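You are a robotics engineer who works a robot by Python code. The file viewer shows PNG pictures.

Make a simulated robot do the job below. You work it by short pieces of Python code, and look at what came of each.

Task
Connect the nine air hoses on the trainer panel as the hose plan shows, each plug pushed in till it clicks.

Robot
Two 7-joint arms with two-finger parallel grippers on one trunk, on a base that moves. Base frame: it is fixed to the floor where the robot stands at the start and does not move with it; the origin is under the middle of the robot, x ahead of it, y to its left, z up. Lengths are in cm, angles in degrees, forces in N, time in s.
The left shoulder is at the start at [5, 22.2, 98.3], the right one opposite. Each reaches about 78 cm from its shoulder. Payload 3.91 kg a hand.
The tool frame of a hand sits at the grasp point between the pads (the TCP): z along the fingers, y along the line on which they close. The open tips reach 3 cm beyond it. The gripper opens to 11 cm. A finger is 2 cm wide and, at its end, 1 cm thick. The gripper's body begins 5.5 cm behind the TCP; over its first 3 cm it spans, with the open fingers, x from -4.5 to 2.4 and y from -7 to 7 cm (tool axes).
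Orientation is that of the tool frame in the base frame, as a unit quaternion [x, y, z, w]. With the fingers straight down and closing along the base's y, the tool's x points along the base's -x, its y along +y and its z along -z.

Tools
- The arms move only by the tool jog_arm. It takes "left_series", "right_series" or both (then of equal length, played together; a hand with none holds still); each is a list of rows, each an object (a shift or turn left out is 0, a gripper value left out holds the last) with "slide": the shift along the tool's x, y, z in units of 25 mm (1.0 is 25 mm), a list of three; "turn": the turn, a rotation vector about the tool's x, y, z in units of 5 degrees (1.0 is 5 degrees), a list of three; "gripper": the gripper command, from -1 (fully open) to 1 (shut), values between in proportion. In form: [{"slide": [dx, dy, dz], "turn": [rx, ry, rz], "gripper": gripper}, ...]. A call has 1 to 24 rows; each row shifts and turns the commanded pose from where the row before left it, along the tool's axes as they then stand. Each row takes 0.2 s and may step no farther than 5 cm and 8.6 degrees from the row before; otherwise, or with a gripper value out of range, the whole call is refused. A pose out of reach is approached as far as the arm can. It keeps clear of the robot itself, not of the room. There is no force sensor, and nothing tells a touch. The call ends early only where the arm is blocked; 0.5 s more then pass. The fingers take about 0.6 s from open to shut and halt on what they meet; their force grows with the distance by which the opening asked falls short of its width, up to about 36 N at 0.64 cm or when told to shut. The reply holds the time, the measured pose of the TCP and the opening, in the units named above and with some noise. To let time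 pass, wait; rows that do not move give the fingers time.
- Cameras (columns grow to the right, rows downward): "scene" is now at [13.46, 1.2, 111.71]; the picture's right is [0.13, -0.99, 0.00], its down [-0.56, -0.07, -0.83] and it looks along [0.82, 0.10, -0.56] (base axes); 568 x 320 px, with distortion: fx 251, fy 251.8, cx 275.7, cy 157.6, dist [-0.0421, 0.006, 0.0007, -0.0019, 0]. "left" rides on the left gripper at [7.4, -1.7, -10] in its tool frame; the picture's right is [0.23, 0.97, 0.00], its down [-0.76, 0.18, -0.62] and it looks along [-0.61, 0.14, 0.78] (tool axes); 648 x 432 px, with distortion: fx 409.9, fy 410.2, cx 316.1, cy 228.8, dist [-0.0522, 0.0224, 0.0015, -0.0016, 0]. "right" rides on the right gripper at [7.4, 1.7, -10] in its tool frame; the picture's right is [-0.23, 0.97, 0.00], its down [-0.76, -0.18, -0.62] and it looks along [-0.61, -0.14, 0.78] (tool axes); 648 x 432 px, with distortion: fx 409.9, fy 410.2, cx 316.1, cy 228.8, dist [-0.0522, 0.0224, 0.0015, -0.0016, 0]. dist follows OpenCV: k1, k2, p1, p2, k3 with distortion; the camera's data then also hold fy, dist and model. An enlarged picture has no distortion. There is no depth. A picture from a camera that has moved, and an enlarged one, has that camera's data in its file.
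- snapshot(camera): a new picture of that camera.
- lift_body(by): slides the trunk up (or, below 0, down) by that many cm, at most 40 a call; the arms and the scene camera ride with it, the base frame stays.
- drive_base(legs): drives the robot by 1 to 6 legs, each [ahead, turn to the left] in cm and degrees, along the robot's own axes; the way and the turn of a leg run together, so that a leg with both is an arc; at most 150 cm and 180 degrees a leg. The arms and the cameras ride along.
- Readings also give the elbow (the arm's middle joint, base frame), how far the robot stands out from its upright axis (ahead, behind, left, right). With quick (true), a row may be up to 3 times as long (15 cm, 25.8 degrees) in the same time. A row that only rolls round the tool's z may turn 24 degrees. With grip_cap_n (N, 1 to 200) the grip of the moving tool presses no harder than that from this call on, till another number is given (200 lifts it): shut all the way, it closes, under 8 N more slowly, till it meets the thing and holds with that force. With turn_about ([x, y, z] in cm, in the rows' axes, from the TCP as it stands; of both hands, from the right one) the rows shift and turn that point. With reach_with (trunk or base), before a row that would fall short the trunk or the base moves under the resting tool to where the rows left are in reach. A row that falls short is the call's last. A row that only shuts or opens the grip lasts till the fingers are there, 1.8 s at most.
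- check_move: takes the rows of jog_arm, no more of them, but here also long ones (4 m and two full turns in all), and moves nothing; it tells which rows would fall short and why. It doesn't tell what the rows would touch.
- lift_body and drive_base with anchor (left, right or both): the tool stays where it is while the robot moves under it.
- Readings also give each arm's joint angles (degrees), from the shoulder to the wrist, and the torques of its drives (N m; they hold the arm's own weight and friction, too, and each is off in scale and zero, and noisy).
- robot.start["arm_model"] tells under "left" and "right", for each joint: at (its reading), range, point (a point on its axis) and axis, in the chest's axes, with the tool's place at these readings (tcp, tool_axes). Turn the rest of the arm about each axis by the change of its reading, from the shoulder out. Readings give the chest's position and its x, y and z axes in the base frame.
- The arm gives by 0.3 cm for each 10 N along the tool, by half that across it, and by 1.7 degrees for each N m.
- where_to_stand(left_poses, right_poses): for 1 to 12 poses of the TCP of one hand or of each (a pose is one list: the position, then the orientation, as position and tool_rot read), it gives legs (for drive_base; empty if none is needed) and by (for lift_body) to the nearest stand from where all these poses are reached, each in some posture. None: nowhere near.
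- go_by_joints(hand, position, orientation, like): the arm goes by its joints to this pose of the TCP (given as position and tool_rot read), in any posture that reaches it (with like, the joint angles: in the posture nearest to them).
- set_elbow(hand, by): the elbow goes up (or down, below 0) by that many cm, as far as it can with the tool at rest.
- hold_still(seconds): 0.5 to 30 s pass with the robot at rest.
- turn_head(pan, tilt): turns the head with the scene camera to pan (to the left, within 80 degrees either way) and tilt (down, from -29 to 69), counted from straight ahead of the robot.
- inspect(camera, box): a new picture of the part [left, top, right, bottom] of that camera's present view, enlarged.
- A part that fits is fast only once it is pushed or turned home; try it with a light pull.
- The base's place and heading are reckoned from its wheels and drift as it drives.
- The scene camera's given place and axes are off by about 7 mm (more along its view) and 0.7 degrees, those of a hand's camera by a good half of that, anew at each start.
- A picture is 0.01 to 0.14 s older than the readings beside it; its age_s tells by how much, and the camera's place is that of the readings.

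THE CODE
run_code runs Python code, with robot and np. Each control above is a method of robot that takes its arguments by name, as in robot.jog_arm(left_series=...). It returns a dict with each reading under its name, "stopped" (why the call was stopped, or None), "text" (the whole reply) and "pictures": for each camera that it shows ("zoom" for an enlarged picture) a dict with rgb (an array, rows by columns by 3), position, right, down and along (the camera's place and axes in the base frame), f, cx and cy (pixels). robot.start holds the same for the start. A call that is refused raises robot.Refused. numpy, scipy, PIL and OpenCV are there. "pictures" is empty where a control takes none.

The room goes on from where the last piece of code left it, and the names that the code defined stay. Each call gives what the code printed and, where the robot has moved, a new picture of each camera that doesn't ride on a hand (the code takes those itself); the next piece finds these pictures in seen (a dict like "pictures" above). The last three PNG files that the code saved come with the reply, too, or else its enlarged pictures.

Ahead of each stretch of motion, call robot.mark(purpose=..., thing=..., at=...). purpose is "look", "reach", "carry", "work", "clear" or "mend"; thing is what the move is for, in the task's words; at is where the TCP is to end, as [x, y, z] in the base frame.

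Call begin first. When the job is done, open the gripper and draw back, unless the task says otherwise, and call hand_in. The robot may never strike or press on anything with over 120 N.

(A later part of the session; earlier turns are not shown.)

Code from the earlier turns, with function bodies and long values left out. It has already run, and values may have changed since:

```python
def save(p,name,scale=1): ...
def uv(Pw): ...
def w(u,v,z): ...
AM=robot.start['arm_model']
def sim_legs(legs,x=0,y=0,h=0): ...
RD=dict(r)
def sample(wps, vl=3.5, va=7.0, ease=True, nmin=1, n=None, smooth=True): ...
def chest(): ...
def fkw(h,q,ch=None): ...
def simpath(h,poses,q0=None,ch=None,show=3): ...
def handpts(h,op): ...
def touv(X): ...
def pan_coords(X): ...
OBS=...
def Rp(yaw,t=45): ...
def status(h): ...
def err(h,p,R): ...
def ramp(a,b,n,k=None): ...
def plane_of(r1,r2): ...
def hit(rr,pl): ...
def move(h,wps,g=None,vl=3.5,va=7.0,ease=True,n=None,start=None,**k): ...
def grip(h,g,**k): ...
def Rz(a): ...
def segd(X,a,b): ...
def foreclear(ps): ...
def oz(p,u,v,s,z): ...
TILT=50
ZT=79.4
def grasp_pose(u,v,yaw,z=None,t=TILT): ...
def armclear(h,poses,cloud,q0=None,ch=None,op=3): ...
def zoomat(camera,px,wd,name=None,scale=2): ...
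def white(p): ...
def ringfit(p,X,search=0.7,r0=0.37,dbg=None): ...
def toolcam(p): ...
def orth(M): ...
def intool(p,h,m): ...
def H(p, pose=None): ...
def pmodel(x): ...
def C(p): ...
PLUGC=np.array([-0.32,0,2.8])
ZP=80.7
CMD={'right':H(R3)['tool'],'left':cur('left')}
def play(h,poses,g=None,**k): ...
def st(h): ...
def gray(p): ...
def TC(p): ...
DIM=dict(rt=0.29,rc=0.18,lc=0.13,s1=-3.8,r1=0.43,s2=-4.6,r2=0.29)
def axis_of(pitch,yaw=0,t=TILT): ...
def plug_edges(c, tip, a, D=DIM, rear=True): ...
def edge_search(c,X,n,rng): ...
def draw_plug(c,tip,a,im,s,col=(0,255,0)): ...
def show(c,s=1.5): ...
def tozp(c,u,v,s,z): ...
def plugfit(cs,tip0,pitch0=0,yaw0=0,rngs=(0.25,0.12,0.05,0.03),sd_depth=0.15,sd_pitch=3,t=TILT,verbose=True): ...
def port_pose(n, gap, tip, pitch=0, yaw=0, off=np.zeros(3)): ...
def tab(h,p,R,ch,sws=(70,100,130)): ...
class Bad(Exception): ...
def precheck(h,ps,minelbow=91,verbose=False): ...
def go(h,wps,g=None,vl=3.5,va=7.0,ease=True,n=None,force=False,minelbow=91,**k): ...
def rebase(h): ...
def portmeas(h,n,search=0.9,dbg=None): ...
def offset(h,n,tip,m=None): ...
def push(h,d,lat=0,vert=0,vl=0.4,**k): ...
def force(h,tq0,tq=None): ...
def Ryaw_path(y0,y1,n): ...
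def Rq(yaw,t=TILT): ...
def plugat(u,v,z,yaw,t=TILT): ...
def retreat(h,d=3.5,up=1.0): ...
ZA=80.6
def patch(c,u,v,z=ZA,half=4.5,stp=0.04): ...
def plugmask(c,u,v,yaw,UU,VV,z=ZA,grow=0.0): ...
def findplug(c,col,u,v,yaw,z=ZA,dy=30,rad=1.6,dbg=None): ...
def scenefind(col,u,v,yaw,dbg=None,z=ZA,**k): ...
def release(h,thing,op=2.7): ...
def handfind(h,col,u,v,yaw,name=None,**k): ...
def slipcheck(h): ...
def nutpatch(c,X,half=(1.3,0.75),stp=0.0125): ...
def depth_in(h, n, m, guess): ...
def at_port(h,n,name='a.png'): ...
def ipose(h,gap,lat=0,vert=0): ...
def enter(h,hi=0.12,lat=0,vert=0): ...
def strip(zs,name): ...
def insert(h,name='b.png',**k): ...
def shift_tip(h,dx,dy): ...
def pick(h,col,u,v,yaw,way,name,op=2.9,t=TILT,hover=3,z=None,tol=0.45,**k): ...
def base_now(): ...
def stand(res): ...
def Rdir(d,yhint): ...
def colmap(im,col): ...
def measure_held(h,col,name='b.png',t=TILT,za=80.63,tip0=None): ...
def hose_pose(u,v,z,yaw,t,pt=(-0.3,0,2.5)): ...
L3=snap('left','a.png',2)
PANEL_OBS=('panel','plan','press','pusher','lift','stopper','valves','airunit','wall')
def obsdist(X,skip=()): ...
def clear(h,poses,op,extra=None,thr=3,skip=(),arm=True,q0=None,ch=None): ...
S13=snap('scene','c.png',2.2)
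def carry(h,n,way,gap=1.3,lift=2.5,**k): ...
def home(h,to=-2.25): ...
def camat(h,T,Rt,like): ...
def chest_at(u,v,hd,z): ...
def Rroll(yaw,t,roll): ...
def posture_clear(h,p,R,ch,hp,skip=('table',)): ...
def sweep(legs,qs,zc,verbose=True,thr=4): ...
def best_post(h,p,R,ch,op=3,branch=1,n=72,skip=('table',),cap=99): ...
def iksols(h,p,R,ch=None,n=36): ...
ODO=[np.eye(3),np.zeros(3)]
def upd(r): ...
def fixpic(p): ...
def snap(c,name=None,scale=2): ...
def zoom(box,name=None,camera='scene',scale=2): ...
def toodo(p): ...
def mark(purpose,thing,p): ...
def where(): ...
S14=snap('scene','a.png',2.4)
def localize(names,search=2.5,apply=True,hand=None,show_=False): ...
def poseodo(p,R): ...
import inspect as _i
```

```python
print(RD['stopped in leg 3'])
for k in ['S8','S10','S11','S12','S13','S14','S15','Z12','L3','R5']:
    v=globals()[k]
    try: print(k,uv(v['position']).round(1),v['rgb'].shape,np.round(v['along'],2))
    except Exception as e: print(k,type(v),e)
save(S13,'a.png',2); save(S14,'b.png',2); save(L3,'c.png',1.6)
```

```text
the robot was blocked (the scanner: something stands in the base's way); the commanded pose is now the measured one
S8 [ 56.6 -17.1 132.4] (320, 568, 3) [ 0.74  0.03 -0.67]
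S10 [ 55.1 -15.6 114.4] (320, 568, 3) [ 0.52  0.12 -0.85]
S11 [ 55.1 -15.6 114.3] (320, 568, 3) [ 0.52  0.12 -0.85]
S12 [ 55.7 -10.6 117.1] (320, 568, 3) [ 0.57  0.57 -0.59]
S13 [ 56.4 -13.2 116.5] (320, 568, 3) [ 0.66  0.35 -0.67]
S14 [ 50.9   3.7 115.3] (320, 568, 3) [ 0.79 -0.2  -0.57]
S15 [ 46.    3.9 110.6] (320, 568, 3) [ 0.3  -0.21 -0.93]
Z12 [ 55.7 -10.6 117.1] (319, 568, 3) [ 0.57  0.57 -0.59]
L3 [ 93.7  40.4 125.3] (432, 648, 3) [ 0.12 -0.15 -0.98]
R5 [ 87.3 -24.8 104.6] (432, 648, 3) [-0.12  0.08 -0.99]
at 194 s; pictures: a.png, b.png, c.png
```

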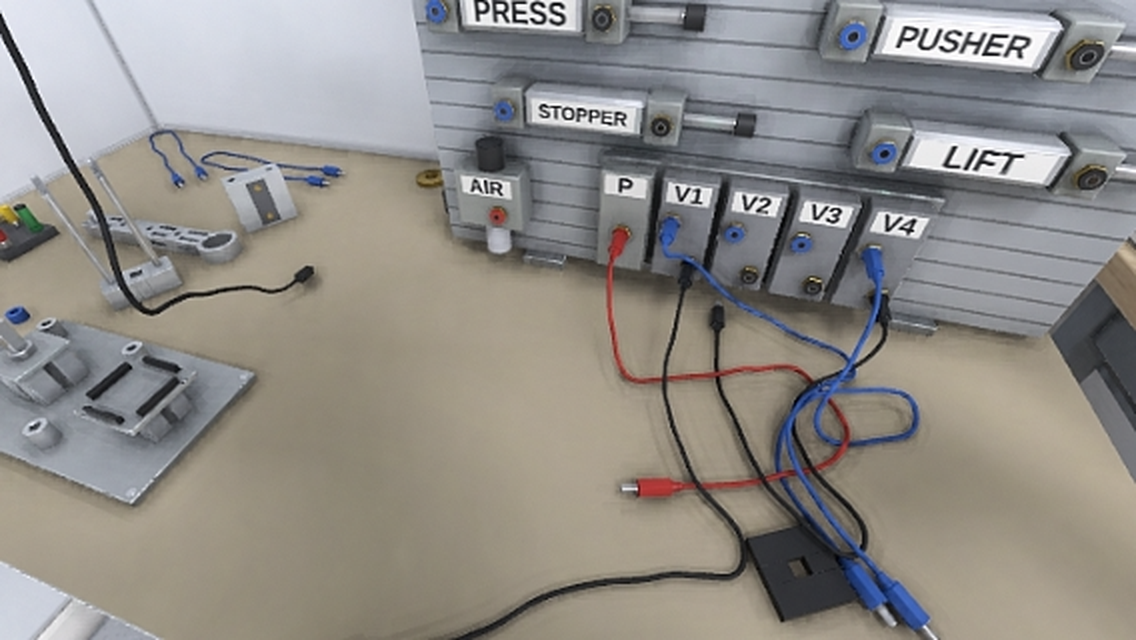

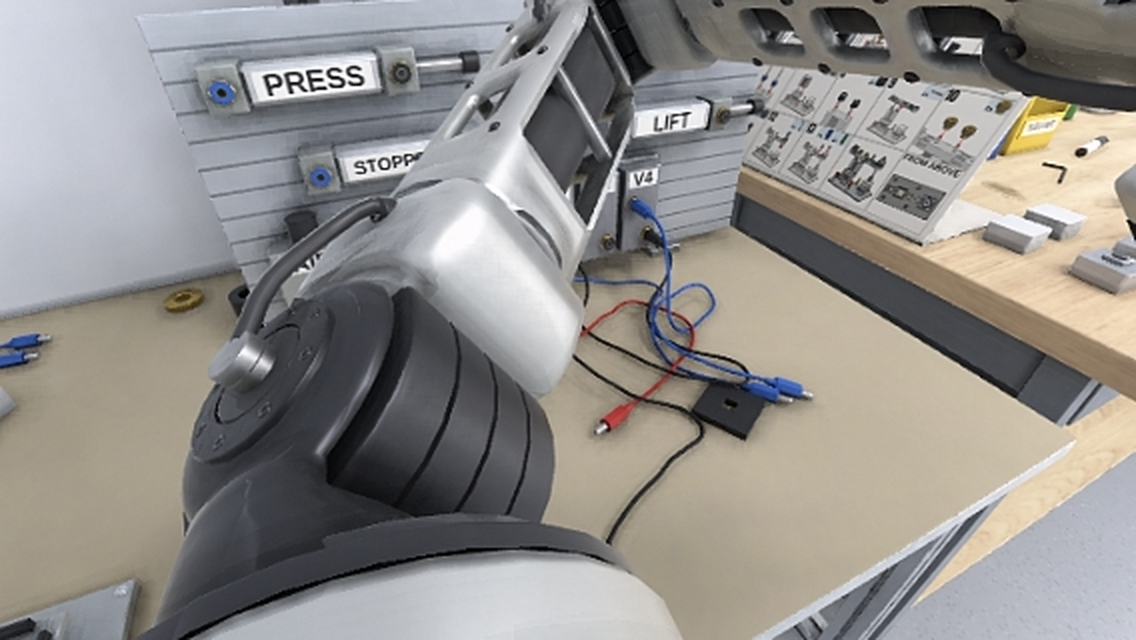

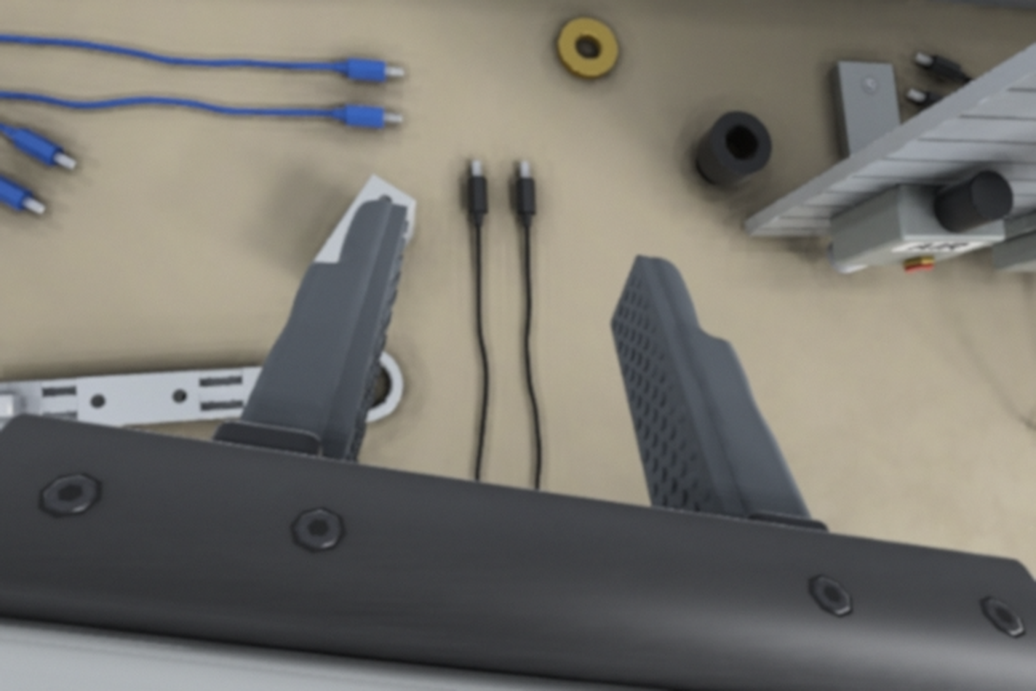

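```python
qs={h:np.array(RD[h+'_joint angles']) for h in('left','right')}
for h in qs:
    p,R,pts,_=fkw(h,qs[h]); print(h,'tcp',uv(p).round(1),'elbow',uv(pts[3]).round(1),'wrist',uv(pts[5]).round(1),'sh',uv(pts[1]).round(1),'z axis',uv(R[:,2]).round(2))
for zc in (92,94,96):
    print(zc,sweep([[-21.2,13.7]],qs,zc,thr=6))
# clearance for the hidden plug over stands
hp=handpts('left',2.9)
for (ub,vb,hd,zc) in [(43.2,33,-84,94),(43.2,33,-84,96),(43.2,36,-84,94),(43.2,30,-84,94),(43.2,33,-78,94),(43.2,30,-78,94),(43.2,28,-72,94),(43.2,38,-90,94),(42,33,-84,94),(42,30,-78,94),(41,30,-78,98),(41,28,-72,100)]:
    ch=chest_at(ub,vb,hd,zc); out=[]
    for nm,(u,v,yaw,t) in dict(body=(116.7,-5.0,-94,50),body2=(116.7,-5.0,-97,53),tip=(117.1,-4.1,-96,53)).items():
        p,R=grasp_pose(u,v,yaw,ZP,t); dh,kh,b=posture_clear('left',p,R,ch,hp)
        S=ch[1]@np.array(AM['left']['point'][1])+ch[0]; d=np.linalg.norm(p-19*R[:,2]-S)
        out.append((nm,round(dh,1),kh,'d %.1f'%d,None if b is None else (round(b[0],1),b[1],np.round(b[3]).tolist())))
    print((ub,vb,hd,zc)); [print('   ',o) for o in out]
```

```text
left tcp [ 49.6 -30.5 103.7] elbow [ 83.3 -15.7 112.7] wrist [ 54.7 -16.9 115.9] sh [ 63.9   4.2 102.1] z axis [-0.26 -0.72 -0.64]
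right tcp [ 15.4 -15.6  97.6] elbow [ -9.2  17.3 102.4] wrist [  3.2  -7.7 109.8] sh [ 19.8  10.3 102.1] z axis [ 0.64 -0.42 -0.64]
end [43.22 33.09] -84.03993141880309
92 {('left', 'upper', 'baseplate'): (0.7, [44.0, 27.0], -88), ('left', 'upper', 'post'): (4.6, [43.0, 33.0], -84)}
end [43.22 33.09] -84.03993141880309
94 {('left', 'upper', 'baseplate'): (2.7, [44.0, 27.0], -88), ('left', 'upper', 'press'): (5.9, [43.0, 30.0], -86), ('left', 'upper', 'post'): (5.3, [43.0, 33.0], -84)}
end [43.22 33.09] -84.03993141880309
96 {('left', 'upper', 'baseplate'): (4.7, [44.0, 27.0], -88), ('left', 'upper', 'press'): (5.9, [43.0, 30.0], -86)}
(43.2, 33, -84, 94)
    ('body', 1.3, ('body', 'footL'), 'd 55.4', (0.7, ('forearm', 'panel'), [107.0, 87.0, -107.0, 47.0, 133.0, -61.0, 119.0]))
    ('body2', 0.9, ('body', 'footL'), 'd 56.0', (1.2, ('forearm', 'panel'), [91.0, 86.0, -91.0, 43.0, 138.0, -64.0, 112.0]))
    ('tip', 1.1, ('body', 'wall'), 'd 55.8', (2.0, ('forearm', 'panel'), [92.0, 87.0, -92.0, 44.0, 138.0, -63.0, 112.0]))
(43.2, 33, -84, 96)
    ('body', 1.3, ('body', 'footL'), 'd 55.4', (0.7, ('forearm', 'panel'), [72.0, 87.0, -72.0, 47.0, 132.0, -60.0, 117.0]))
    ('body2', 0.9, ('body', 'footL'), 'd 56.1', (1.2, ('forearm', 'panel'), [66.0, 85.0, -67.0, 42.0, 138.0, -63.0, 110.0]))
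    ('tip', 1.1, ('body', 'wall'), 'd 55.9', (2.0, ('forearm', 'panel'), [55.0, 87.0, -56.0, 44.0, 138.0, -62.0, 111.0]))
(43.2, 36, -84, 94)
    ('body', 1.3, ('body', 'footL'), 'd 56.5', (0.6, ('forearm', 'panel'), [96.0, 81.0, -95.0, 40.0, 133.0, -62.0, 118.0]))
    ('body2', 0.9, ('body', 'footL'), 'd 57.1', (1.0, ('forearm', 'panel'), [90.0, 79.0, -90.0, 35.0, 138.0, -65.0, 111.0]))
    ('tip', 1.1, ('body', 'wall'), 'd 56.8', (1.9, ('forearm', 'panel'), [90.0, 81.0, -90.0, 37.0, 138.0, -64.0, 112.0]))
(43.2, 30, -84, 94)
    ('body', 1.3, ('body', 'footL'), 'd 54.4', (0.6, ('forearm', 'panel'), [70.0, 93.0, -70.0, 52.0, 133.0, -62.0, 119.0]))
    ('body2', 0.9, ('body', 'footL'), 'd 55.1', (1.2, ('forearm', 'panel'), [87.0, 92.0, -87.0, 48.0, 138.0, -64.0, 112.0]))
    ('tip', 1.1, ('body', 'wall'), 'd 55.0', (1.9, ('forearm', 'panel'), [89.0, 93.0, -89.0, 49.0, 138.0, -64.0, 112.0]))
(43.2, 33, -78, 94)
    ('body', 1.3, ('body', 'footL'), 'd 56.1', (0.7, ('forearm', 'panel'), [94.0, 76.0, -93.0, 42.0, 133.0, -61.0, 119.0]))
    ('body2', 0.9, ('body', 'footL'), 'd 56.7', (1.2, ('forearm', 'panel'), [90.0, 75.0, -90.0, 38.0, 138.0, -64.0, 112.0]))
    ('tip', 1.1, ('body', 'wall'), 'd 56.5', (2.0, ('forearm', 'panel'), [90.0, 77.0, -90.0, 40.0, 138.0, -63.0, 113.0]))
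(43.2, 30, -78, 94)
    ('body', 1.3, ('body', 'footL'), 'd 55.0', (0.8, ('forearm', 'panel'), [97.0, 82.0, -97.0, 49.0, 132.0, -61.0, 119.0]))
    ('body2', 0.9, ('body', 'footL'), 'd 55.7', (1.3, ('forearm', 'panel'), [90.0, 82.0, -90.0, 45.0, 138.0, -63.0, 112.0]))
    ('tip', 1.1, ('body', 'wall'), 'd 55.5', (2.1, ('forearm', 'panel'), [91.0, 83.0, -91.0, 46.0, 137.0, -63.0, 113.0]))
(43.2, 28, -72, 94)
    ('body', 1.3, ('body', 'footL'), 'd 55.2', (0.7, ('forearm', 'panel'), [94.0, 76.0, -93.0, 47.0, 133.0, -61.0, 119.0]))
    ('body2', 0.9, ('body', 'footL'), 'd 55.9', (1.3, ('forearm', 'panel'), [90.0, 75.0, -90.0, 43.0, 138.0, -64.0, 112.0]))
    ('tip', 1.1, ('body', 'wall'), 'd 55.7', (2.0, ('forearm', 'panel'), [90.0, 76.0, -90.0, 45.0, 138.0, -63.0, 113.0]))
(43.2, 38, -90, 94)
    ('body', 1.3, ('body', 'footL'), 'd 56.7', (0.3, ('forearm', 'panel'), [104.0, 86.0, -104.0, 38.0, 133.0, -63.0, 117.0]))
    ('body2', 0.9, ('body', 'footL'), 'd 57.3', (0.8, ('forearm', 'panel'), [91.0, 85.0, -91.0, 33.0, 139.0, -66.0, 110.0]))
    ('tip', 1.1, ('body', 'wall'), 'd 57.1', (1.6, ('forearm', 'panel'), [91.0, 87.0, -91.0, 35.0, 138.0, -65.0, 111.0]))
(42, 33, -84, 94)
    ('body', 1.3, ('body', 'footL'), 'd 56.5', (0.0, ('forearm', 'panel'), [98.0, 84.0, -98.0, 39.0, 134.0, -64.0, 115.0]))
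    ('body2', 0.9, ('body', 'footL'), 'd 57.2', (0.4, ('forearm', 'panel'), [91.0, 82.0, -91.0, 34.0, 139.0, -67.0, 108.0]))
    ('tip', 1.1, ('body', 'wall'), 'd 57.0', (1.2, ('forearm', 'panel'), [91.0, 84.0, -91.0, 36.0, 139.0, -67.0, 109.0]))
(42, 30, -78, 94)
    ('body', 1.3, ('body', 'footL'), 'd 56.1', (0.1, ('forearm', 'panel'), [95.0, 80.0, -95.0, 42.0, 134.0, -64.0, 116.0]))
    ('body2', 0.9, ('body', 'footL'), 'd 56.8', (0.5, ('forearm', 'panel'), [90.0, 78.0, -90.0, 37.0, 139.0, -67.0, 109.0]))
    ('tip', 1.1, ('body', 'wall'), 'd 56.6', (1.3, ('forearm', 'panel'), [90.0, 80.0, -90.0, 38.0, 139.0, -66.0, 110.0]))
(41, 30, -78, 98)
    ('body', 1.3, ('body', 'footL'), 'd 57.2', (-0.6, ('forearm', 'panel'), [78.0, 76.0, -79.0, 34.0, 135.0, -64.0, 110.0]))
    ('body2', 0.9, ('body', 'footL'), 'd 57.9', (-0.5, ('forearm', 'panel'), [77.0, 73.0, -78.0, 27.0, 141.0, -68.0, 102.0]))
    ('tip', 1.1, ('body', 'wall'), 'd 57.7', (0.4, ('forearm', 'panel'), [75.0, 75.0, -77.0, 29.0, 140.0, -68.0, 103.0]))
(41, 28, -72, 100)
    ('body', 1.3, ('body', 'footL'), 'd 57.5', (-0.8, ('forearm', 'panel'), [77.0, 68.0, -79.0, 31.0, 136.0, -64.0, 107.0]))
    ('body2', 0.9, ('body', 'footL'), 'd 58.3', (-0.9, ('forearm', 'panel'), [77.0, 64.0, -79.0, 21.0, 141.0, -69.0, 99.0]))
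    ('tip', 1.1, ('body', 'wall'), 'd 58.1', (0.0, ('forearm', 'panel'), [76.0, 66.0, -78.0, 24.0, 141.0, -68.0, 100.0]))
at 194 s; pictures: none, as the robot has not moved
```

```python
legs=[[-17,7],[-3.5,7]]
print(sweep(legs,qs,94.1,thr=5))
x,y,hh=sim_legs(legs,*base_now()); pe=fkw('left',qs['left'],(np.array([x,y,94.1]),Rz(hh)))[0]
mark('reach','black hose behind the panel (side stand)',pe)
r=upd(robot.lift_body(by=-8)); print(r['stopped']); where()
r=upd(robot.drive_base(legs=legs)); print(r['stopped']); where()
r=upd(robot.turn_head(pan=62,tilt=20)); print(r['stopped'])
S16=snap('scene','a.png',2); L4=snap('left','b.png',1.5)
```

```text
end [43.98 32.38] -83.7399314188045
{('left', 'upper', 'baseplate'): (2.8, [44.0, 32.0], -84)}
None
base [42.89 11.95] heading -97.7 chest z 94.1 [44.7, 29.3, 50.1, 58.3]
None
base [43.76 32.33] heading -84.0 chest z 94.1 [44.7, 29.3, 50.2, 58.3]
None
at 199 s; pictures: scene, a.png, b.png
```

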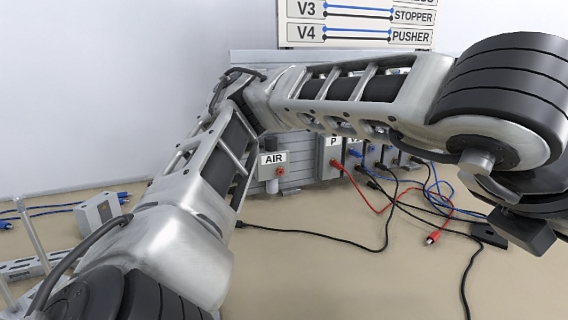

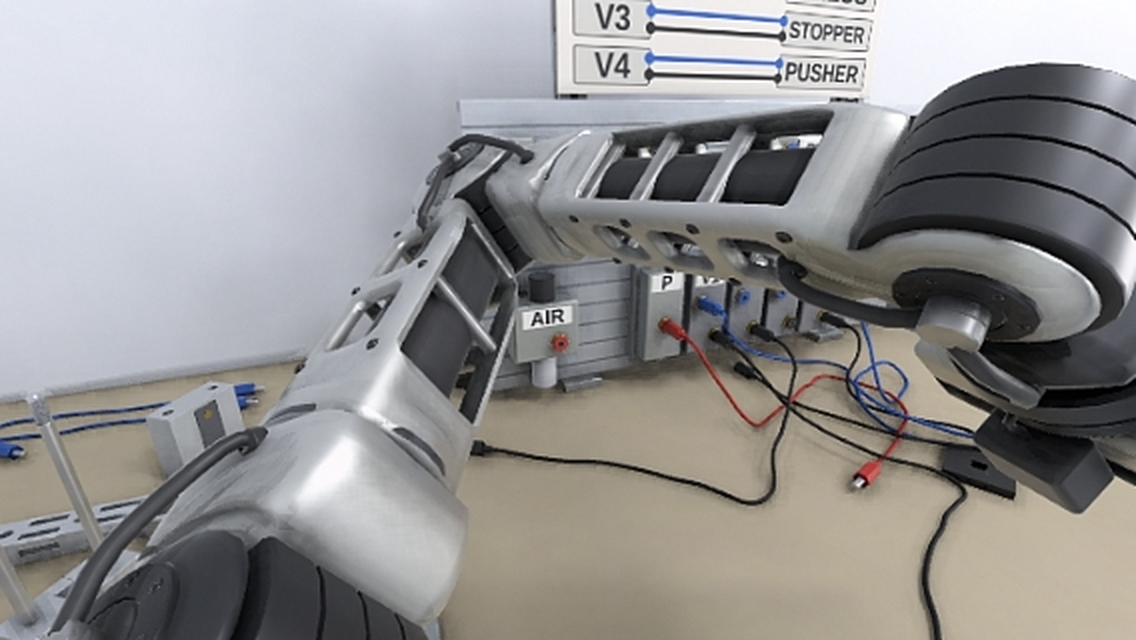

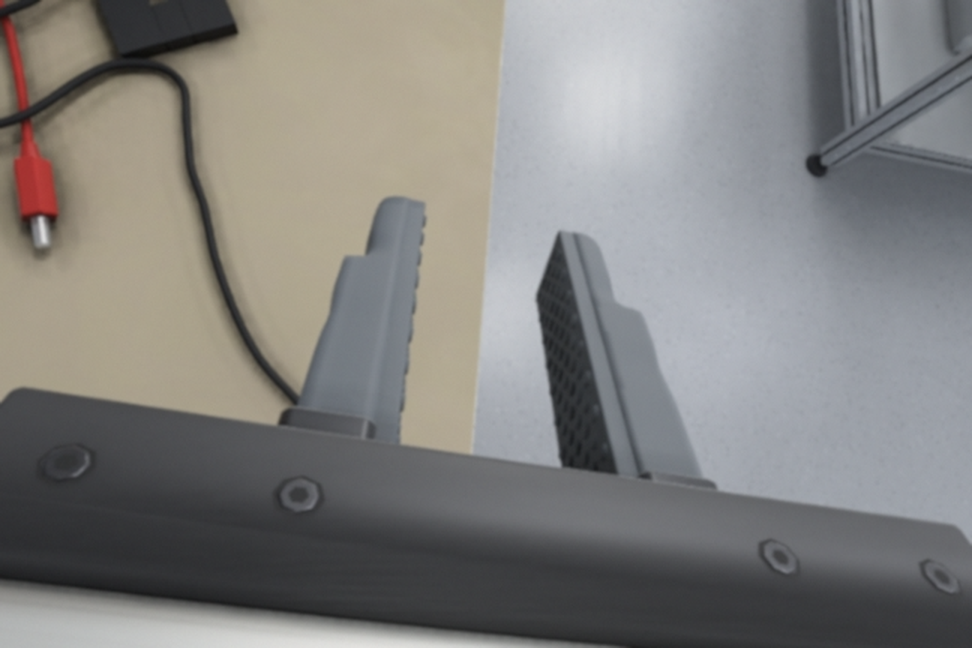

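```python
p=localize(['air','v2b','v3b','v3k','v2k'][:4],apply=False,show_=True)
```

```text
air [-0.    0.06 -0.04] r 0.388 rms 0.004 n 90
v2b [ 0.   -0.04  0.03] r 0.390 rms 0.004 n 90
v3b [-0.   -0.03  0.04] r 0.398 rms 0.003 n 53
v3k [-0.   -0.01  0.02] r 0.385 rms 0.004 n 90
fix uv [0.34 0.03] turn -0.18 dz -0.09 rms 0.42 sd [0.23 0.27 0.25 0.06]
at 199 s; pictures: none, as the robot has not moved
```

```python
p=localize(['air','v2b','v3k'],apply=True)
rebase('left'); rebase('right'); st('left')
h='left'; q0=np.array(RD['left_joint angles']); ch=chest()
print('shoulder',uv(fkw(h,q0)[2][1]))
def jpath(h,qa,qb,op=3,n=30,ch=None,thr=5,skip=(),extra=None,verbose=True):
    hp=handpts(h,op); best={}; f=np.linspace(0,1,20)[:,None]; tr=[]
    for s in np.linspace(0,1,n):
        q=qa+s*(qb-qa); p,R,pts,_=fkw(h,q,ch); tr.append(np.round(np.r_[uv(p),uv(pts[3])]))
        for nm,X,rad in [(k,X@R.T+p,0) for k,X in hp.items()]+[('fore',pts[3]+f*(pts[5]-pts[3]),4.8),('upper',pts[1]+f*(pts[3]-pts[1]),5.8)]:
            for k,d in obsdist(X,skip).items():
                if d-rad<thr and d-rad<best.get((nm,k),(99,))[0]: best[(nm,k)]=(round(d-rad,1),round(s,2))
    if verbose: print(np.array(tr)[::max(1,n//8)])
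    return best
for (u,v,z,yaw,t) in [(112,22,104,-94,45),(114,22,108,-94,45),(110,24,110,-94,40),(100,22,110,-94,40)]:
    p,R=w(u,v,z),Rp(yaw,t); print((u,v,z))
    sols=[s for s in iksols(h,p,R,ch,24) if s[1][5]>0 and s[2]>4 and 80<s[0]<170]
    for sw,q,m,E in sols: print('  ',sw,q.round(),round(m),uv(E).round(),jpath(h,q0,q,verbose=False,thr=3))
```

```text
(0.52)), ('finger', 'footL'): (-0.3, np.float64(0.55)), ('finger', 'panel'): (-0.9, np.float64(0.62)), ('body', 'cup'): (-1.6, np.float64(0.66)), ('cam', 'airunit'): (0.7, np.float64(0.59)), ('body', 'stopper'): (2.0, np.float64(0.59)), ('upper', 'post'): (3.0, np.float64(0.66)), ('upper', 'rod2'): (0.4, np.float64(0.72)), ('finger', 'cup'): (-0.4, np.float64(0.72)), ('fore', 'rod2'): (1.7, np.float64(0.72))}
   135.0 [ 21. 137. -62.  44.   6.  95. -77.] 10 [ 87.  39. 114.] {('upper', 'baseplate'): (2.7, np.float64(0.38)), ('finger', 'table'): (-5.0, np.float64(0.41)), ('body', 'table'): (-2.7, np.float64(0.55)), ('fore', 'valves'): (-6.8, np.float64(0.48)), ('fore', 'airunit'): (-6.7, np.float64(0.52)), ('wrist', 'stopper'): (-1.1, np.float64(0.48)), ('wrist', 'valves'): (-2.2, np.float64(0.45)), ('wrist', 'airunit'): (-2.7, np.float64(0.48)), ('fore', 'stopper'): (-1.4, np.float64(0.45)), ('body', 'valves'): (-2.2, np.float64(0.52)), ('body', 'airunit'): (-2.7, np.float64(0.48)), ('wrist', 'panel'): (-0.9, np.float64(0.52)), ('cam', 'valves'): (-2.2, np.float64(0.48)), ('body', 'panel'): (-0.9, np.float64(0.52)), ('body', 'footL'): (-0.7, np.float64(0.48)), ('cam', 'table'): (1.2, np.float64(0.52)), ('fore', 'panel'): (-5.4, np.float64(0.55)), ('cam', 'panel'): (-0.9, np.float64(0.52)), ('cam', 'footL'): (-0.3, np.float64(0.55)), ('finger', 'footL'): (1.4, np.float64(0.52)), ('finger', 'airunit'): (-2.0, np.float64(0.62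)), ('cam', 'airunit'): (0.1, np.float64(0.55)), ('finger', 'valves'): (-1.5, np.float64(0.62)), ('body', 'cup'): (-1.8, np.float64(0.62)), ('wrist', 'cup'): (0.4, np.float64(0.62)), ('finger', 'panel'): (-0.9, np.float64(0.66)), ('fore', 'cup'): (2.3, np.float64(0.59)), ('upper', 'rod2'): (0.5, np.float64(0.69)), ('fore', 'rod2'): (1.9, np.float64(0.69)), ('upper', 'post'): (3.0, np.float64(0.62)), ('finger', 'cup'): (-1.0, np.float64(0.72)), ('cam', 'cup'): (1.9, np.float64(0.66))}
   150.0 [ 15. 139. -72.  44.  19.  96. -83.] 8 [ 87.  37. 115.] {('upper', 'baseplate'): (2.6, np.float64(0.38)), ('finger', 'table'): (-5.0, np.float64(0.34)), ('body', 'table'): (-5.0, np.float64(0.52)), ('cam', 'table'): (-3.1, np.float64(0.52)), ('fore', 'valves'): (-6.8, np.float64(0.48)), ('fore', 'airunit'): (-7.2, np.float64(0.48)), ('wrist', 'stopper'): (1.8, np.float64(0.45)), ('wrist', 'valves'): (-2.2, np.float64(0.52)), ('wrist', 'airunit'): (-2.6, np.float64(0.45)), ('fore', 'stopper'): (1.7, np.float64(0.41)), ('body', 'valves'): (-2.1, np.float64(0.59)), ('body', 'footL'): (-0.3, np.float64(0.48)), ('body', 'airunit'): (-2.7, np.float64(0.55)), ('wrist', 'panel'): (-0.8, np.float64(0.52)), ('cam', 'valves'): (-1.0, np.float64(0.52)), ('fore', 'panel'): (-5.4, np.float64(0.52)), ('wrist', 'table'): (1.0, np.float64(0.55)), ('wrist', 'footL'): (0.7, np.float64(0.48)), ('cam', 'footL'): (-0.7, np.float64(0.59)), ('body', 'panel'): (-0.9, np.float64(0.59)), ('cam', 'panel'): (-0.9, np.float64(0.52)), ('cam', 'airunit'): (-1.6, np.float64(0.55)), ('fore', 'footL'): (2.8, np.float64(0.48)), ('wrist', 'cup'): (-1.8, np.float64(0.59)), ('fore', 'cup'): (-1.5, np.float64(0.59)), ('finger', 'airunit'): (-0.0, np.float64(0.62)), ('finger', 'valves'): (0.6, np.float64(0.62)), ('body', 'cup'):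 (-1.2, np.float64(0.66)), ('upper', 'rod2'): (0.8, np.float64(0.66)), ('finger', 'panel'): (0.5, np.float64(0.66)), ('cam', 'cup'): (-1.1, np.float64(0.66)), ('fore', 'rod2'): (2.1, np.float64(0.66)), ('finger', 'cup'): (0.7, np.float64(0.69)), ('body', 'ring'): (2.4, np.float64(0.72))}
   165.0 [  8. 141. -81.  44.  32.  99. -88.] 6 [ 87.  35. 116.] {('upper', 'baseplate'): (2.5, np.float64(0.38)), ('finger', 'table'): (-5.0, np.float64(0.31)), ('body', 'table'): (-5.0, np.float64(0.38)), ('cam', 'table'): (-5.0, np.float64(0.45)), ('fore', 'valves'): (-6.9, np.float64(0.48)), ('fore', 'airunit'): (-7.3, np.float64(0.48)), ('wrist', 'valves'): (-2.2, np.float64(0.45)), ('wrist', 'table'): (-2.5, np.float64(0.55)), ('wrist', 'airunit'): (-2.6, np.float64(0.52)), ('wrist', 'panel'): (-0.9, np.float64(0.59)), ('wrist', 'footL'): (-0.2, np.float64(0.48)), ('fore', 'panel'): (-5.5, np.float64(0.52)), ('fore', 'table'): (-0.5, np.float64(0.55)), ('fore', 'footL'): (-0.2, np.float64(0.48)), ('body', 'airunit'): (-1.3, np.float64(0.55)), ('cam', 'footL'): (0.2, np.float64(0.52)), ('body', 'footL'): (2.6, np.float64(0.48)), ('cam', 'valves'): (2.9, np.float64(0.48)), ('cam', 'airunit'): (0.0, np.float64(0.59)), ('body', 'valves'): (-0.7, np.float64(0.59)), ('wrist', 'cup'): (-1.4, np.float64(0.55)), ('cam', 'panel'): (-0.7, np.float64(0.59)), ('fore', 'cup'): (-5.3, np.float64(0.59)), ('body', 'panel'): (-0.4, np.float64(0.59)), ('upper', 'rod2'): (1.0, np.float64(0.66)), ('finger', 'airunit'): (2.4, np.float64(0.62)), ('body', 'cup'): (0.9, np.float64(0.66)), ('wrist', 'ring'): (1.3, np.float64(0.66)), ('cam', 'cup'): (-1.9, np.float64(0.66)), ('fore', 'ring'): (2.0, np.float64(0.66)), ('fore', 'rod2'): (2.4, np.float64(0.66)), ('body', 'ring'): (1.0, np.float64(0.72)), ('cam',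 'wall'): (3.0, np.float64(0.86))}
(110, 24, 110)
   90.0 [ 43. 134. -35.  54. -35. 101. -56.] 13 [ 88.  44. 110.] {('upper', 'baseplate'): (2.8, np.float64(0.0)), ('body', 'stopper'): (-1.7, np.float64(0.55)), ('body', 'valves'): (-2.2, np.float64(0.52)), ('body', 'airunit'): (-2.7, np.float64(0.52)), ('wrist', 'press'): (-2.0, np.float64(0.48)), ('wrist', 'stopper'): (-1.4, np.float64(0.52)), ('cam', 'stopper'): (-1.9, np.float64(0.48)), ('fore', 'press'): (-4.5, np.float64(0.55)), ('fore', 'stopper'): (-1.1, np.float64(0.48)), ('body', 'panel'): (-0.9, np.float64(0.52)), ('wrist', 'panel'): (-0.9, np.float64(0.52)), ('wrist', 'airunit'): (1.5, np.float64(0.55)), ('cam', 'valves'): (1.1, np.float64(0.52)), ('fore', 'airunit'): (1.7, np.float64(0.48)), ('finger', 'valves'): (-2.2, np.float64(0.55)), ('finger', 'airunit'): (-2.7, np.float64(0.59)), ('wrist', 'valves'): (2.5, np.float64(0.55)), ('cam', 'panel'): (-0.9, np.float64(0.55)), ('cam', 'press'): (2.5, np.float64(0.59)), ('fore', 'panel'): (-5.6, np.float64(0.59)), ('fore', 'valves'): (2.7, np.float64(0.48)), ('finger', 'panel'): (-0.9, np.float64(0.62)), ('cam', 'airunit'): (2.5, np.float64(0.55)), ('finger', 'stopper'): (1.8, np.float64(0.62)), ('finger', 'footL'): (2.9, np.float64(0.59)), ('upper', 'rod2'): (-1.0, np.float64(0.76)), ('body', 'press'): (1.2, np.float64(0.69)), ('upper', 'post'): (2.6, np.float64(0.69)), ('fore', 'rod2'): (0.4, np.float64(0.76)), ('upper', 'rod1'): (2.1, np.float64(0.79))}
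   105.0 [ 37. 139. -45.  54. -22.  98. -62.] 8 [ 86.  44. 112.] {('upper', 'baseplate'): (2.8, np.float64(0.0)), ('finger', 'table'): (0.5, np.float64(0.52)), ('fore', 'stopper'): (-4.5, np.float64(0.48)), ('body', 'valves'): (-2.2, np.float64(0.48)), ('body', 'airunit'): (-2.7, np.float64(0.48)), ('wrist', 'press'): (-1.2, np.float64(0.52)), ('wrist', 'stopper'): (-1.5, np.float64(0.55)), ('cam', 'stopper'): (-1.1, np.float64(0.52)), ('cam', 'valves'): (-2.2, np.float64(0.52)), ('fore', 'press'): (-1.1, np.float64(0.48)), ('fore', 'valves'): (0.2, np.float64(0.48)), ('fore', 'airunit'): (-0.8, np.float64(0.48)), ('body', 'panel'): (-0.9, np.float64(0.52)), ('body', 'stopper'): (0.2, np.float64(0.55)), ('wrist', 'panel'): (-0.9, np.float64(0.52)), ('wrist', 'valves'): (-1.2, np.float64(0.52)), ('wrist', 'airunit'): (-2.2, np.float64(0.52)), ('fore', 'panel'): (-5.1, np.float64(0.59)), ('finger', 'valves'): (-2.2, np.float64(0.55)), ('finger', 'airunit'): (-2.7, np.float64(0.59)), ('cam', 'panel'): (-0.9, np.float64(0.52)), ('finger', 'footL'): (0.3, np.float64(0.59)), ('cam', 'airunit'): (-0.2, np.float64(0.59)), ('finger', 'panel'): (-0.9, np.float64(0.62)), ('upper', 'post'): (2.6, np.float64(0.66)), ('upper', 'rod2'): (-1.0, np.float64(0.69)), ('body', 'cup'): (1.6, np.float64(0.62)), ('fore', 'rod2'): (0.4, np.float64(0.72)), ('finger', 'cup'): (2.7, np.float64(0.76)), ('upper', 'rod1'): (2.1, np.float64(0.76))}
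(100, 22, 110)
at 199 s; pictures: 580_zoom.png, 582_zoom.png, 584_zoom.png
```

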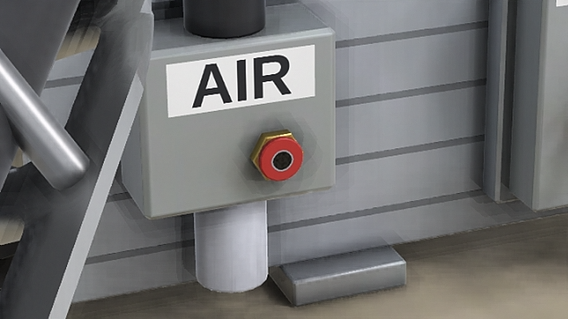

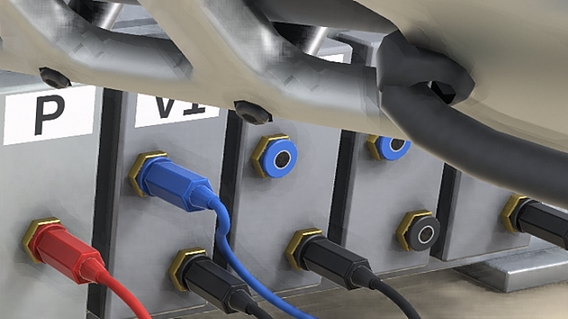

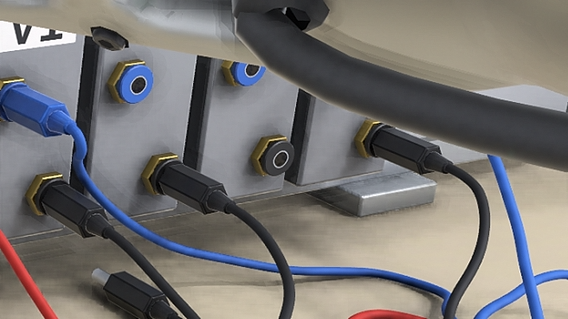

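```python
import time as _t
def hp_fast(h,op):
    d=handpts(h,op); return {k:X[::3] if len(X)>300 else X for k,X in d.items()}
LO=np.array([OBS[k][0] for k in OBS],float); HI=np.array([OBS[k][1] for k in OBS],float); ON=list(OBS); ISP=np.array([k in PANEL_OBS for k in ON])
def mind(X,skip=()):
    Q=np.where(ISP[:,None,None],pan_coords(X)[None],touv(X)[None]); d=np.maximum(LO[:,None]-Q,Q-HI[:,None])
    s=(np.linalg.norm(np.maximum(d,0),axis=2)+np.minimum(d.max(2),0)).min(1)
    for k in skip: s[ON.index(k)]=99
    return s
HPF={h:np.vstack(list(hp_fast(h,3).values())) for h in('left','right')}
def qclear(h,q,ch=None,skip=(),rf=4.8,ru=5.8):
    p,R,pts,_=fkw(h,q,ch); f=np.linspace(0,1,16)[:,None]
    a=mind(HPF[h]@R.T+p,skip); b=mind(pts[3]+f*(pts[5]-pts[3]),skip)-rf; c=mind(pts[1]+f*(pts[3]-pts[1]),skip+('baseplate','table'))-ru
    M=np.array([a,b,c]); i=np.unravel_index(M.argmin(),M.shape); return M[i],(('hand','fore','upper')[i[0]],ON[i[1]])
def hop(h,qa,qb,n=14,ch=None,skip=()):
    return min(((*qclear(h,qa+s*(qb-qa),ch,skip),round(s,2)) for s in np.linspace(0,1,n)[1:]),key=lambda a:a[0])
h='left'; rng=np.random.default_rng(0); res=[]; t0=_t.time()
while _t.time()-t0<40:
    u,v,z,yaw,t=rng.uniform([80,12,98,-125,30],[104,30,114,-70,65]); p,R=w(u,v,z),Rp(yaw,t)
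    for sw,q,m,E in iksols(h,p,R,ch,18):
        if q[5]>0 and m>8 and q[1]>100 and q[0]<60 and qclear(h,q)[0]>4:
            c=hop(h,q0,q); res.append((c[0],c[1:],np.round([u,v,z,yaw,t]),q.round(),uv(E).round(),m))
res.sort(key=lambda a:-a[0]); print(len(res))
for r_ in res[:14]: print(round(r_[0],1),*r_[1:])
```

```text
17
2.5 (('upper', 'rod2'), np.float64(0.77)) [ 81.  13. 114. -95.  32.] [ 30. 118.  33. 104. -47. 107.  22.] [ 91.  39. 108.] 8.321030810291049
-0.1 (('upper', 'rod2'), np.float64(0.69)) [ 81.  13. 114. -95.  32.] [ 40. 133.  12. 104. -37.  96.  10.] [ 87.  44. 111.] 14.17191511704766
-0.5 (('upper', 'rod2'), np.float64(0.77)) [  88.   13.  109. -119.   32.] [ 47. 128.  -9.  98. -35.  97. -27.] [ 89.  44. 108.] 17.579530773983024
-0.5 (('upper', 'rod2'), np.float64(0.77)) [  88.   13.  112. -103.   32.] [ 44. 131.  -3.  95. -39.  97. -14.] [ 88.  44. 110.] 16.006954776647916
-0.7 (('hand', 'press'), np.float64(0.69)) [  88.   13.  114. -121.   31.] [ 36. 130.   1.  86. -33. 105. -31.] [ 88.  42. 111.] 10.442788588947295
-0.9 (('hand', 'press'), np.float64(0.62)) [ 94.  12. 114. -70.  34.] [ 42. 132.  -2.  93. -56.  95.  12.] [ 87.  44. 110.] 15.088999297336727
-0.9 (('upper', 'rod2'), np.float64(0.69)) [  88.   17.  113. -122.   32.] [ 45. 135.  -9.  88. -28. 105. -36.] [ 86.  45. 110.] 9.527766154565285
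-1.0 (('upper', 'rod2'), np.float64(0.77)) [  88.   12.  113. -112.   39.] [ 46. 132.  -9.  94. -31.  92. -25.] [ 87.  45. 109.] 14.975772233635297
-1.0 (('upper', 'rod2'), np.float64(0.77)) [ 88.  14. 112. -84.  30.] [ 46. 134.  -2. 102. -45.  96.   8.] [ 87.  46. 110.] 13.068669918812446
-1.0 (('upper', 'rod2'), np.float64(0.77)) [  80.   14.  111. -122.   31.] [ 47. 133.  -1. 105. -26.  96. -20.] [ 87.  45. 109.] 14.288656035411293
-1.1 (('upper', 'rod2'), np.float64(0.77)) [  88.   15.  110. -121.   31.] [ 48. 131. -11.  95. -31. 101. -33.] [ 88.  45. 109.] 14.07415865298816
-1.1 (('upper', 'rod2'), np.float64(0.77)) [  83.   13.  111. -100.   33.] [ 48. 132.  -0. 108. -37.  92.  -1.] [ 87.  46. 109.] 14.706163313887203
-1.4 (('hand', 'press'), np.float64(0.69)) [  93.   15.  111. -109.   31.] [ 45. 131. -11.  87. -38. 102. -29.] [ 88.  44. 109.] 13.137615778982436
-1.5 (('upper', 'rod2'), np.float64(0.69)) [ 91.  13. 114. -81.  39.] [ 48. 136.  -7.  99. -46.  89.   4.] [ 86.  47. 110.] 10.534657724959118
at 199 s; pictures: none, as the robot has not moved
```

```python
res=[]; t0=_t.time()
while _t.time()-t0<45:
    u,v,z,yaw,t=rng.uniform([90,12,92,-125,20],[118,32,116,-60,70]); p,R=w(u,v,z),Rp(yaw,t)
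    for sw,q,m,E in iksols(h,p,R,ch,18):
        if m>3 and q[1]<85 and q[0]>100 and qclear(h,q)[0]>3:
            c=hop(h,q0,q,n=12); res.append((c[0],c[1:],np.round([u,v,z,yaw,t]),q.round(),uv(E).round(),round(m)))
res.sort(key=lambda a:-a[0]); print(len(res))
for r_ in res[:14]: print(round(r_[0],1),*r_[1:])
```

```text
790
5.4 (('upper', 'post'), np.float64(0.09)) [ 98.  24.  98. -68.  24.] [ 148.    2.   70.  112. -125.  -86.   73.] [ 71.  15. 120.] 22
5.4 (('upper', 'post'), np.float64(0.09)) [ 98.  24.  98. -68.  24.] [ 133.    9.   60.  112. -114. -100.   65.] [ 75.  10. 115.] 15
5.4 (('upper', 'post'), np.float64(0.09)) [116.  28. 111. -64.  55.] [ 163.   35.   56.   64.  -91. -102.   89.] [ 85.  26. 117.] 7
5.4 (('upper', 'post'), np.float64(0.09)) [116.  28. 111. -64.  55.] [163.  35.  56.  64.  89. 102. -91.] [ 85.  26. 117.] 7
5.4 (('upper', 'post'), np.float64(0.09)) [109.  23. 100. -80.  60.] [ 153.   31.   67.   92.  -91. -108.   58.] [ 85.  21. 116.] 7
5.4 (('upper', 'post'), np.float64(0.09)) [ 99.  22. 109. -75.  57.] [ 164.    2.   68.  106. -111.  -97.   71.] [ 70.  23. 123.] 6
5.4 (('upper', 'post'), np.float64(0.09)) [ 91.  24. 114. -73.  44.] [ 161.  -11.   60.  102. -126. -107.   82.] [ 63.  21. 122.] 8
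5.4 (('upper', 'post'), np.float64(0.09)) [ 91.  24. 114. -73.  44.] [161. -11.  60. 102.  54. 107. -98.] [ 63.  21. 122.] 8
5.4 (('upper', 'post'), np.float64(0.09)) [109.  32. 100. -97.  32.] [ 159.   37.   61.   72. -121. -108.   49.] [ 86.  25. 116.] 7
5.4 (('upper', 'post'), np.float64(0.09)) [ 98.  29. 103. -88.  35.] [ 166.    8.   66.  100. -135.  -98.   57.] [ 73.  24. 123.] 4
5.4 (('upper', 'post'), np.float64(0.09)) [ 98.  29. 103. -88.  35.] [ 153.   16.   55.  100. -125. -110.   47.] [ 77.  19. 120.] 5
5.4 (('upper', 'post'), np.float64(0.09)) [105.  23.  99. -71.  53.] [150.  22.  67. 107. -96. -99.  58.] [ 81.  18. 118.] 16
5.4 (('upper', 'post'), np.float64(0.09)) [ 92.  18. 113. -67.  36.] [ 152.  -14.   66.  100. -123. -102.   95.] [ 63.  16. 120.] 9
5.4 (('upper', 'post'), np.float64(0.09)) [ 92.  18. 113. -67.  36.] [152. -14.  66. 100.  57. 102. -85.] [ 63.  16. 120.] 9
at 199 s; pictures: none, as the robot has not moved
```

```python
JL=[]
_play=play
def play(h,poses,g=None,**k):
    qa=np.array(RD[h+'_joint angles']); s0=CMD[h]; ch_=chest(); r=_play(h,poses,g,**k); JL.append(dict(h=h,q0=qa,start=s0,poses=poses,q1=np.array(RD[h+'_joint angles']),ch=ch_)); return r
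def W(u,v,z,yaw,t): return (w(u,v,z),Rp(yaw,t))
def trace(h,wps,q0=None,start=None,ch=None,skip=(),k=3,rf=4.4,**kw):
    ps=sample([start or CMD[h]]+list(wps),**kw); o=simpath(h,ps,q0,ch,show=0); rg=np.array(AM[h]['range']); worst=(99,)
    for i,(q,e,pts) in enumerate(o):
        c=qclear(h,q,ch,skip,rf=rf)
        if c[0]<worst[0]: worst=(round(c[0],1),c[1],i)
        if k and (i%k==k-1 or i==len(o)-1): print(i,uv(ps[i][0]).round(),q.round(),'e %.1f'%e,'m %d'%np.minimum(q-rg[:,0],rg[:,1]-q).min(),'E',uv(pts[3]).round(),round(c[0],1),c[1])
    print('worst',worst,'maxerr %.2f'%max(a[1] for a in o),'n',len(ps)); return o[-1][0],ps
print(uv(CMD['left'][0]),uv(CMD['left'][1][:,2]))
A_=[W(75,5,112,-80,62),W(92,16,120,-55,70),W(112,20,115,-50,58),W(118,16,102,-80,50),W(118,8,94,-96,52)]
trace('left',A_)
B_=[W(80,8,104,-60,55),W(100,22,106,-30,50),W(116,22,104,-45,42),W(118,14,98,-85,48),W(118,8,94,-96,52)]
trace('left',B_)
```

```text
[61.23 -7.19 95.55] [-0.08 -0.76 -0.64]
2 [ 65.  -3. 102.] [132.  59. -83. 135. -95.  87.  72.] e 0.0 m 8 E [ 92.  20. 106.] 5.4 ('upper', 'post')
5 [ 71.   2. 109.] [142.  67. -76. 132. -87.  97.  65.] e 0.0 m 11 E [ 94.  25. 105.] 5.4 ('upper', 'post')
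8 [ 78.   7. 114.] [150.  73. -72. 126. -86. 110.  57.] e 0.0 m 5 E [ 95.  28. 104.] 5.2 ('upper', 'post')
11 [ 86.  13. 119.] [170.  77. -84. 118. -94. 115.  44.] e 1.3 m 0 E [ 95.  32. 102.] 4.9 ('upper', 'post')
14 [ 95.  17. 120.] [ 170.   84.  -81.  110. -108.  115.   27.] e 3.1 m 0 E [96. 32. 99.] 4.6 ('upper', 'post')
17 [106.  20. 118.] [ 170.   88.  -80.   94. -120.  115.    5.] e 2.3 m 0 E [96. 33. 97.] 4.1 ('hand', 'panel')
20 [113.  20. 114.] [ 170.   90.  -82.   78. -124.  115.  -11.] e 0.0 m 0 E [96. 33. 96.] 4.1 ('upper', 'post')
23 [117.  17. 104.] [ 166.   96.  -86.   64. -112.  110.  -32.] e 0.0 m 3 E [96. 33. 93.] 3.2 ('upper', 'post')
26 [118.  11.  97.] [ 161.   98. -100.   54.  -94.  100.  -48.] e 0.0 m 8 E [96. 33. 92.] 1.4 ('hand', 'wall')
28 [118.   8.  94.] [ 159.   97. -109.   51.  -84.   94.  -54.] e 0.0 m 11 E [96. 33. 92.] 0.8 ('hand', 'wall')
worst (np.float64(0.8), ('hand', 'wall'), 28) maxerr 3.10 n 29
2 [68. -2. 99.] [131.  61. -85. 140. -97.  92.  78.] e 0.0 m 4 E [ 93.  21. 105.] 5.4 ('upper', 'post')
5 [ 75.   4. 103.] [141.  73. -80. 142. -89. 107.  77.] e 0.0 m 2 E [ 95.  26. 103.] 5.3 ('upper', 'post')
8 [ 83.  11. 105.] [ 170.   86. -100.  140.  -88.  115.   69.] e 2.3 m 0 E [96. 32. 98.] 4.6 ('upper', 'post')
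11 [ 92.  18. 106.] [ 89. 113. -19. 132. -88. 115.  53.] e 0.0 m 0 E [93. 44. 96.] -4.5 ('upper', 'rod2')
14 [101.  22. 106.] [ 92. 120. -30. 120. -99. 111.  41.] e 0.0 m 4 E [91. 47. 95.] -5.4 ('upper', 'rod2')
17 [113.  22. 105.] [  91.  117.  -38.   92. -102.  100.   11.] e 0.0 m 15 E [92. 45. 95.] -5.8 ('upper', 'rod2')
20 [117.  21. 103.] [ 92. 111. -41.  75. -96.  96. -12.] e 0.0 m 18 E [94. 42. 95.] -3.4 ('upper', 'rod2')
23 [118.  16.  99.] [ 97. 106. -50.  65. -85.  93. -33.] e 0.0 m 21 E [95. 40. 95.] -0.8 ('upper', 'rod2')
26 [118.   9.  95.] [ 99.  99. -64.  53. -71.  88. -53.] e 0.0 m 27 E [96. 36. 95.] 1.2 ('hand', 'wall')
27 [118.   8.  94.] [ 99.  98. -66.  51. -68.  87. -55.] e 0.0 m 28 E [96. 35. 95.] 0.8 ('hand', 'wall')
worst (np.float64(-6.2), ('upper', 'rod2'), 12) maxerr 2.32 n 28
at 199 s; pictures: none, as the robot has not moved
```

```python
res=[]; t0=_t.time()
while _t.time()-t0<50:
    u,v,z,yaw,t=rng.uniform([78,2,94,-135,10],[102,28,110,-60,55]); p,R=w(u,v,z),Rp(yaw,t)
    for sw,q,m,E in iksols(h,p,R,ch,24):
        if q[5]>0 and m>6 and q[1]>105 and q[0]<25 and qclear(h,q)[0]>4:
            c=hop(h,q0,q,n=14); res.append((c[0],c[1:],np.round([u,v,z,yaw,t]),q.round(),uv(E).round(),round(m)))
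print(len(res)); good=[r_ for r_ in res if r_[0]>3.5]; good.sort(key=lambda a:-(a[2][0]+a[2][1])); print(len(good))
for r_ in good[:20]: print(round(r_[0],1),*r_[1:])
```

```text
241
92
4.1 (('upper', 'post'), np.float64(0.77)) [ 87.   8. 101. -88.  15.] [ 24. 107.  19. 110. -62. 109.  23.] [ 95.  35. 103.] 6
3.7 (('upper', 'rod2'), np.float64(0.85)) [ 88.   6. 108. -77.  29.] [ 25. 113.  23. 105. -65. 102.  29.] [ 93.  36. 106.] 13
4.1 (('upper', 'post'), np.float64(0.77)) [ 87.   5. 105. -75.  29.] [ 20. 109.  27. 111. -70. 101.  36.] [ 94.  35. 104.] 14
3.7 (('hand', 'press'), np.float64(0.77)) [ 87.   5. 108. -81.  30.] [ 22. 113.  26. 104. -65. 100.  26.] [ 93.  36. 106.] 15
4.1 (('hand', 'press'), np.float64(0.85)) [ 89.   3. 104. -71.  30.] [ 18. 107.  26. 109. -75. 100.  37.] [ 95.  34. 104.] 15
4.1 (('upper', 'post'), np.float64(0.69)) [ 87.   5. 108. -63.  34.] [ 19. 112.  33. 110. -74. 104.  46.] [ 93.  35. 106.] 11
3.7 (('hand', 'press'), np.float64(0.77)) [ 88.   4. 100. -78.  19.] [ 20. 114.  12. 110. -64.  95.  29.] [ 93.  35. 107.] 20
3.8 (('upper', 'rod2'), np.float64(0.85)) [ 84.   8. 108. -76.  28.] [ 22. 114.  31. 110. -62. 104.  38.] [ 93.  36. 107.] 11
4.1 (('upper', 'post'), np.float64(0.77)) [  84.    7.  104. -106.   22.] [ 25. 110.  21. 108. -55. 103.   7.] [ 94.  35. 105.] 12
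3.8 (('hand', 'press'), np.float64(0.77)) [ 86.   5. 107. -92.  23.] [ 11. 112.  36. 102. -61. 105.  18.] [ 94.  33. 106.] 10
4.1 (('upper', 'airunit'), np.float64(0.23)) [  79.   11.  101. -101.   13.] [ 19. 106.  32. 122. -50. 109.  27.] [ 95.  34. 103.] 6
4.1 (('upper', 'post'), np.float64(0.77)) [ 80.  10. 109. -68.  45.] [ 22. 108.  48. 127. -69. 108.  59.] [ 94.  36. 104.] 7
3.7 (('upper', 'rod2'), np.float64(0.85)) [  82.    8.  100. -103.   13.] [ 24. 115.  14. 117. -52.  98.  13.] [ 93.  36. 107.] 17
3.8 (('hand', 'press'), np.float64(0.92)) [  88.    2.   95. -106.   11.] [ 10. 109.  15. 107. -64.  96.  -0.] [ 95.  33. 104.] 19
4.0 (('upper', 'rod2'), np.float64(0.85)) [ 85.   4.  99. -73.  21.] [ 23. 113.  13. 117. -66.  93.  40.] [ 93.  36. 106.] 22
4.1 (('upper', 'post'), np.float64(0.69)) [  83.    6.  108. -123.   29.] [ 18. 113.  28. 100. -46.  99. -11.] [ 93.  35. 106.] 16
3.7 (('hand', 'press'), np.float64(0.69)) [ 86.   3. 109. -73.  31.] [  7. 112.  43. 105. -71. 103.  37.] [ 94.  33. 106.] 12
4.1 (('upper', 'post'), np.float64(0.77)) [  79.   10.  104. -132.   16.] [ 18. 109.  32. 113. -44. 108.  -7.] [ 94.  35. 105.] 7
4.1 (('upper', 'airunit'), np.float64(0.15)) [ 86.   3.  98. -90.  11.] [  8. 111.  22. 108. -63. 100.  20.] [ 94.  32. 106.] 15
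3.6 (('upper', 'rod2'), np.float64(0.77)) [ 86.   3.  98. -90.  11.] [ 14. 123.   7. 108. -55.  89.  14.] [ 91.  35. 110.] 24
at 199 s; pictures: none, as the robot has not moved
```

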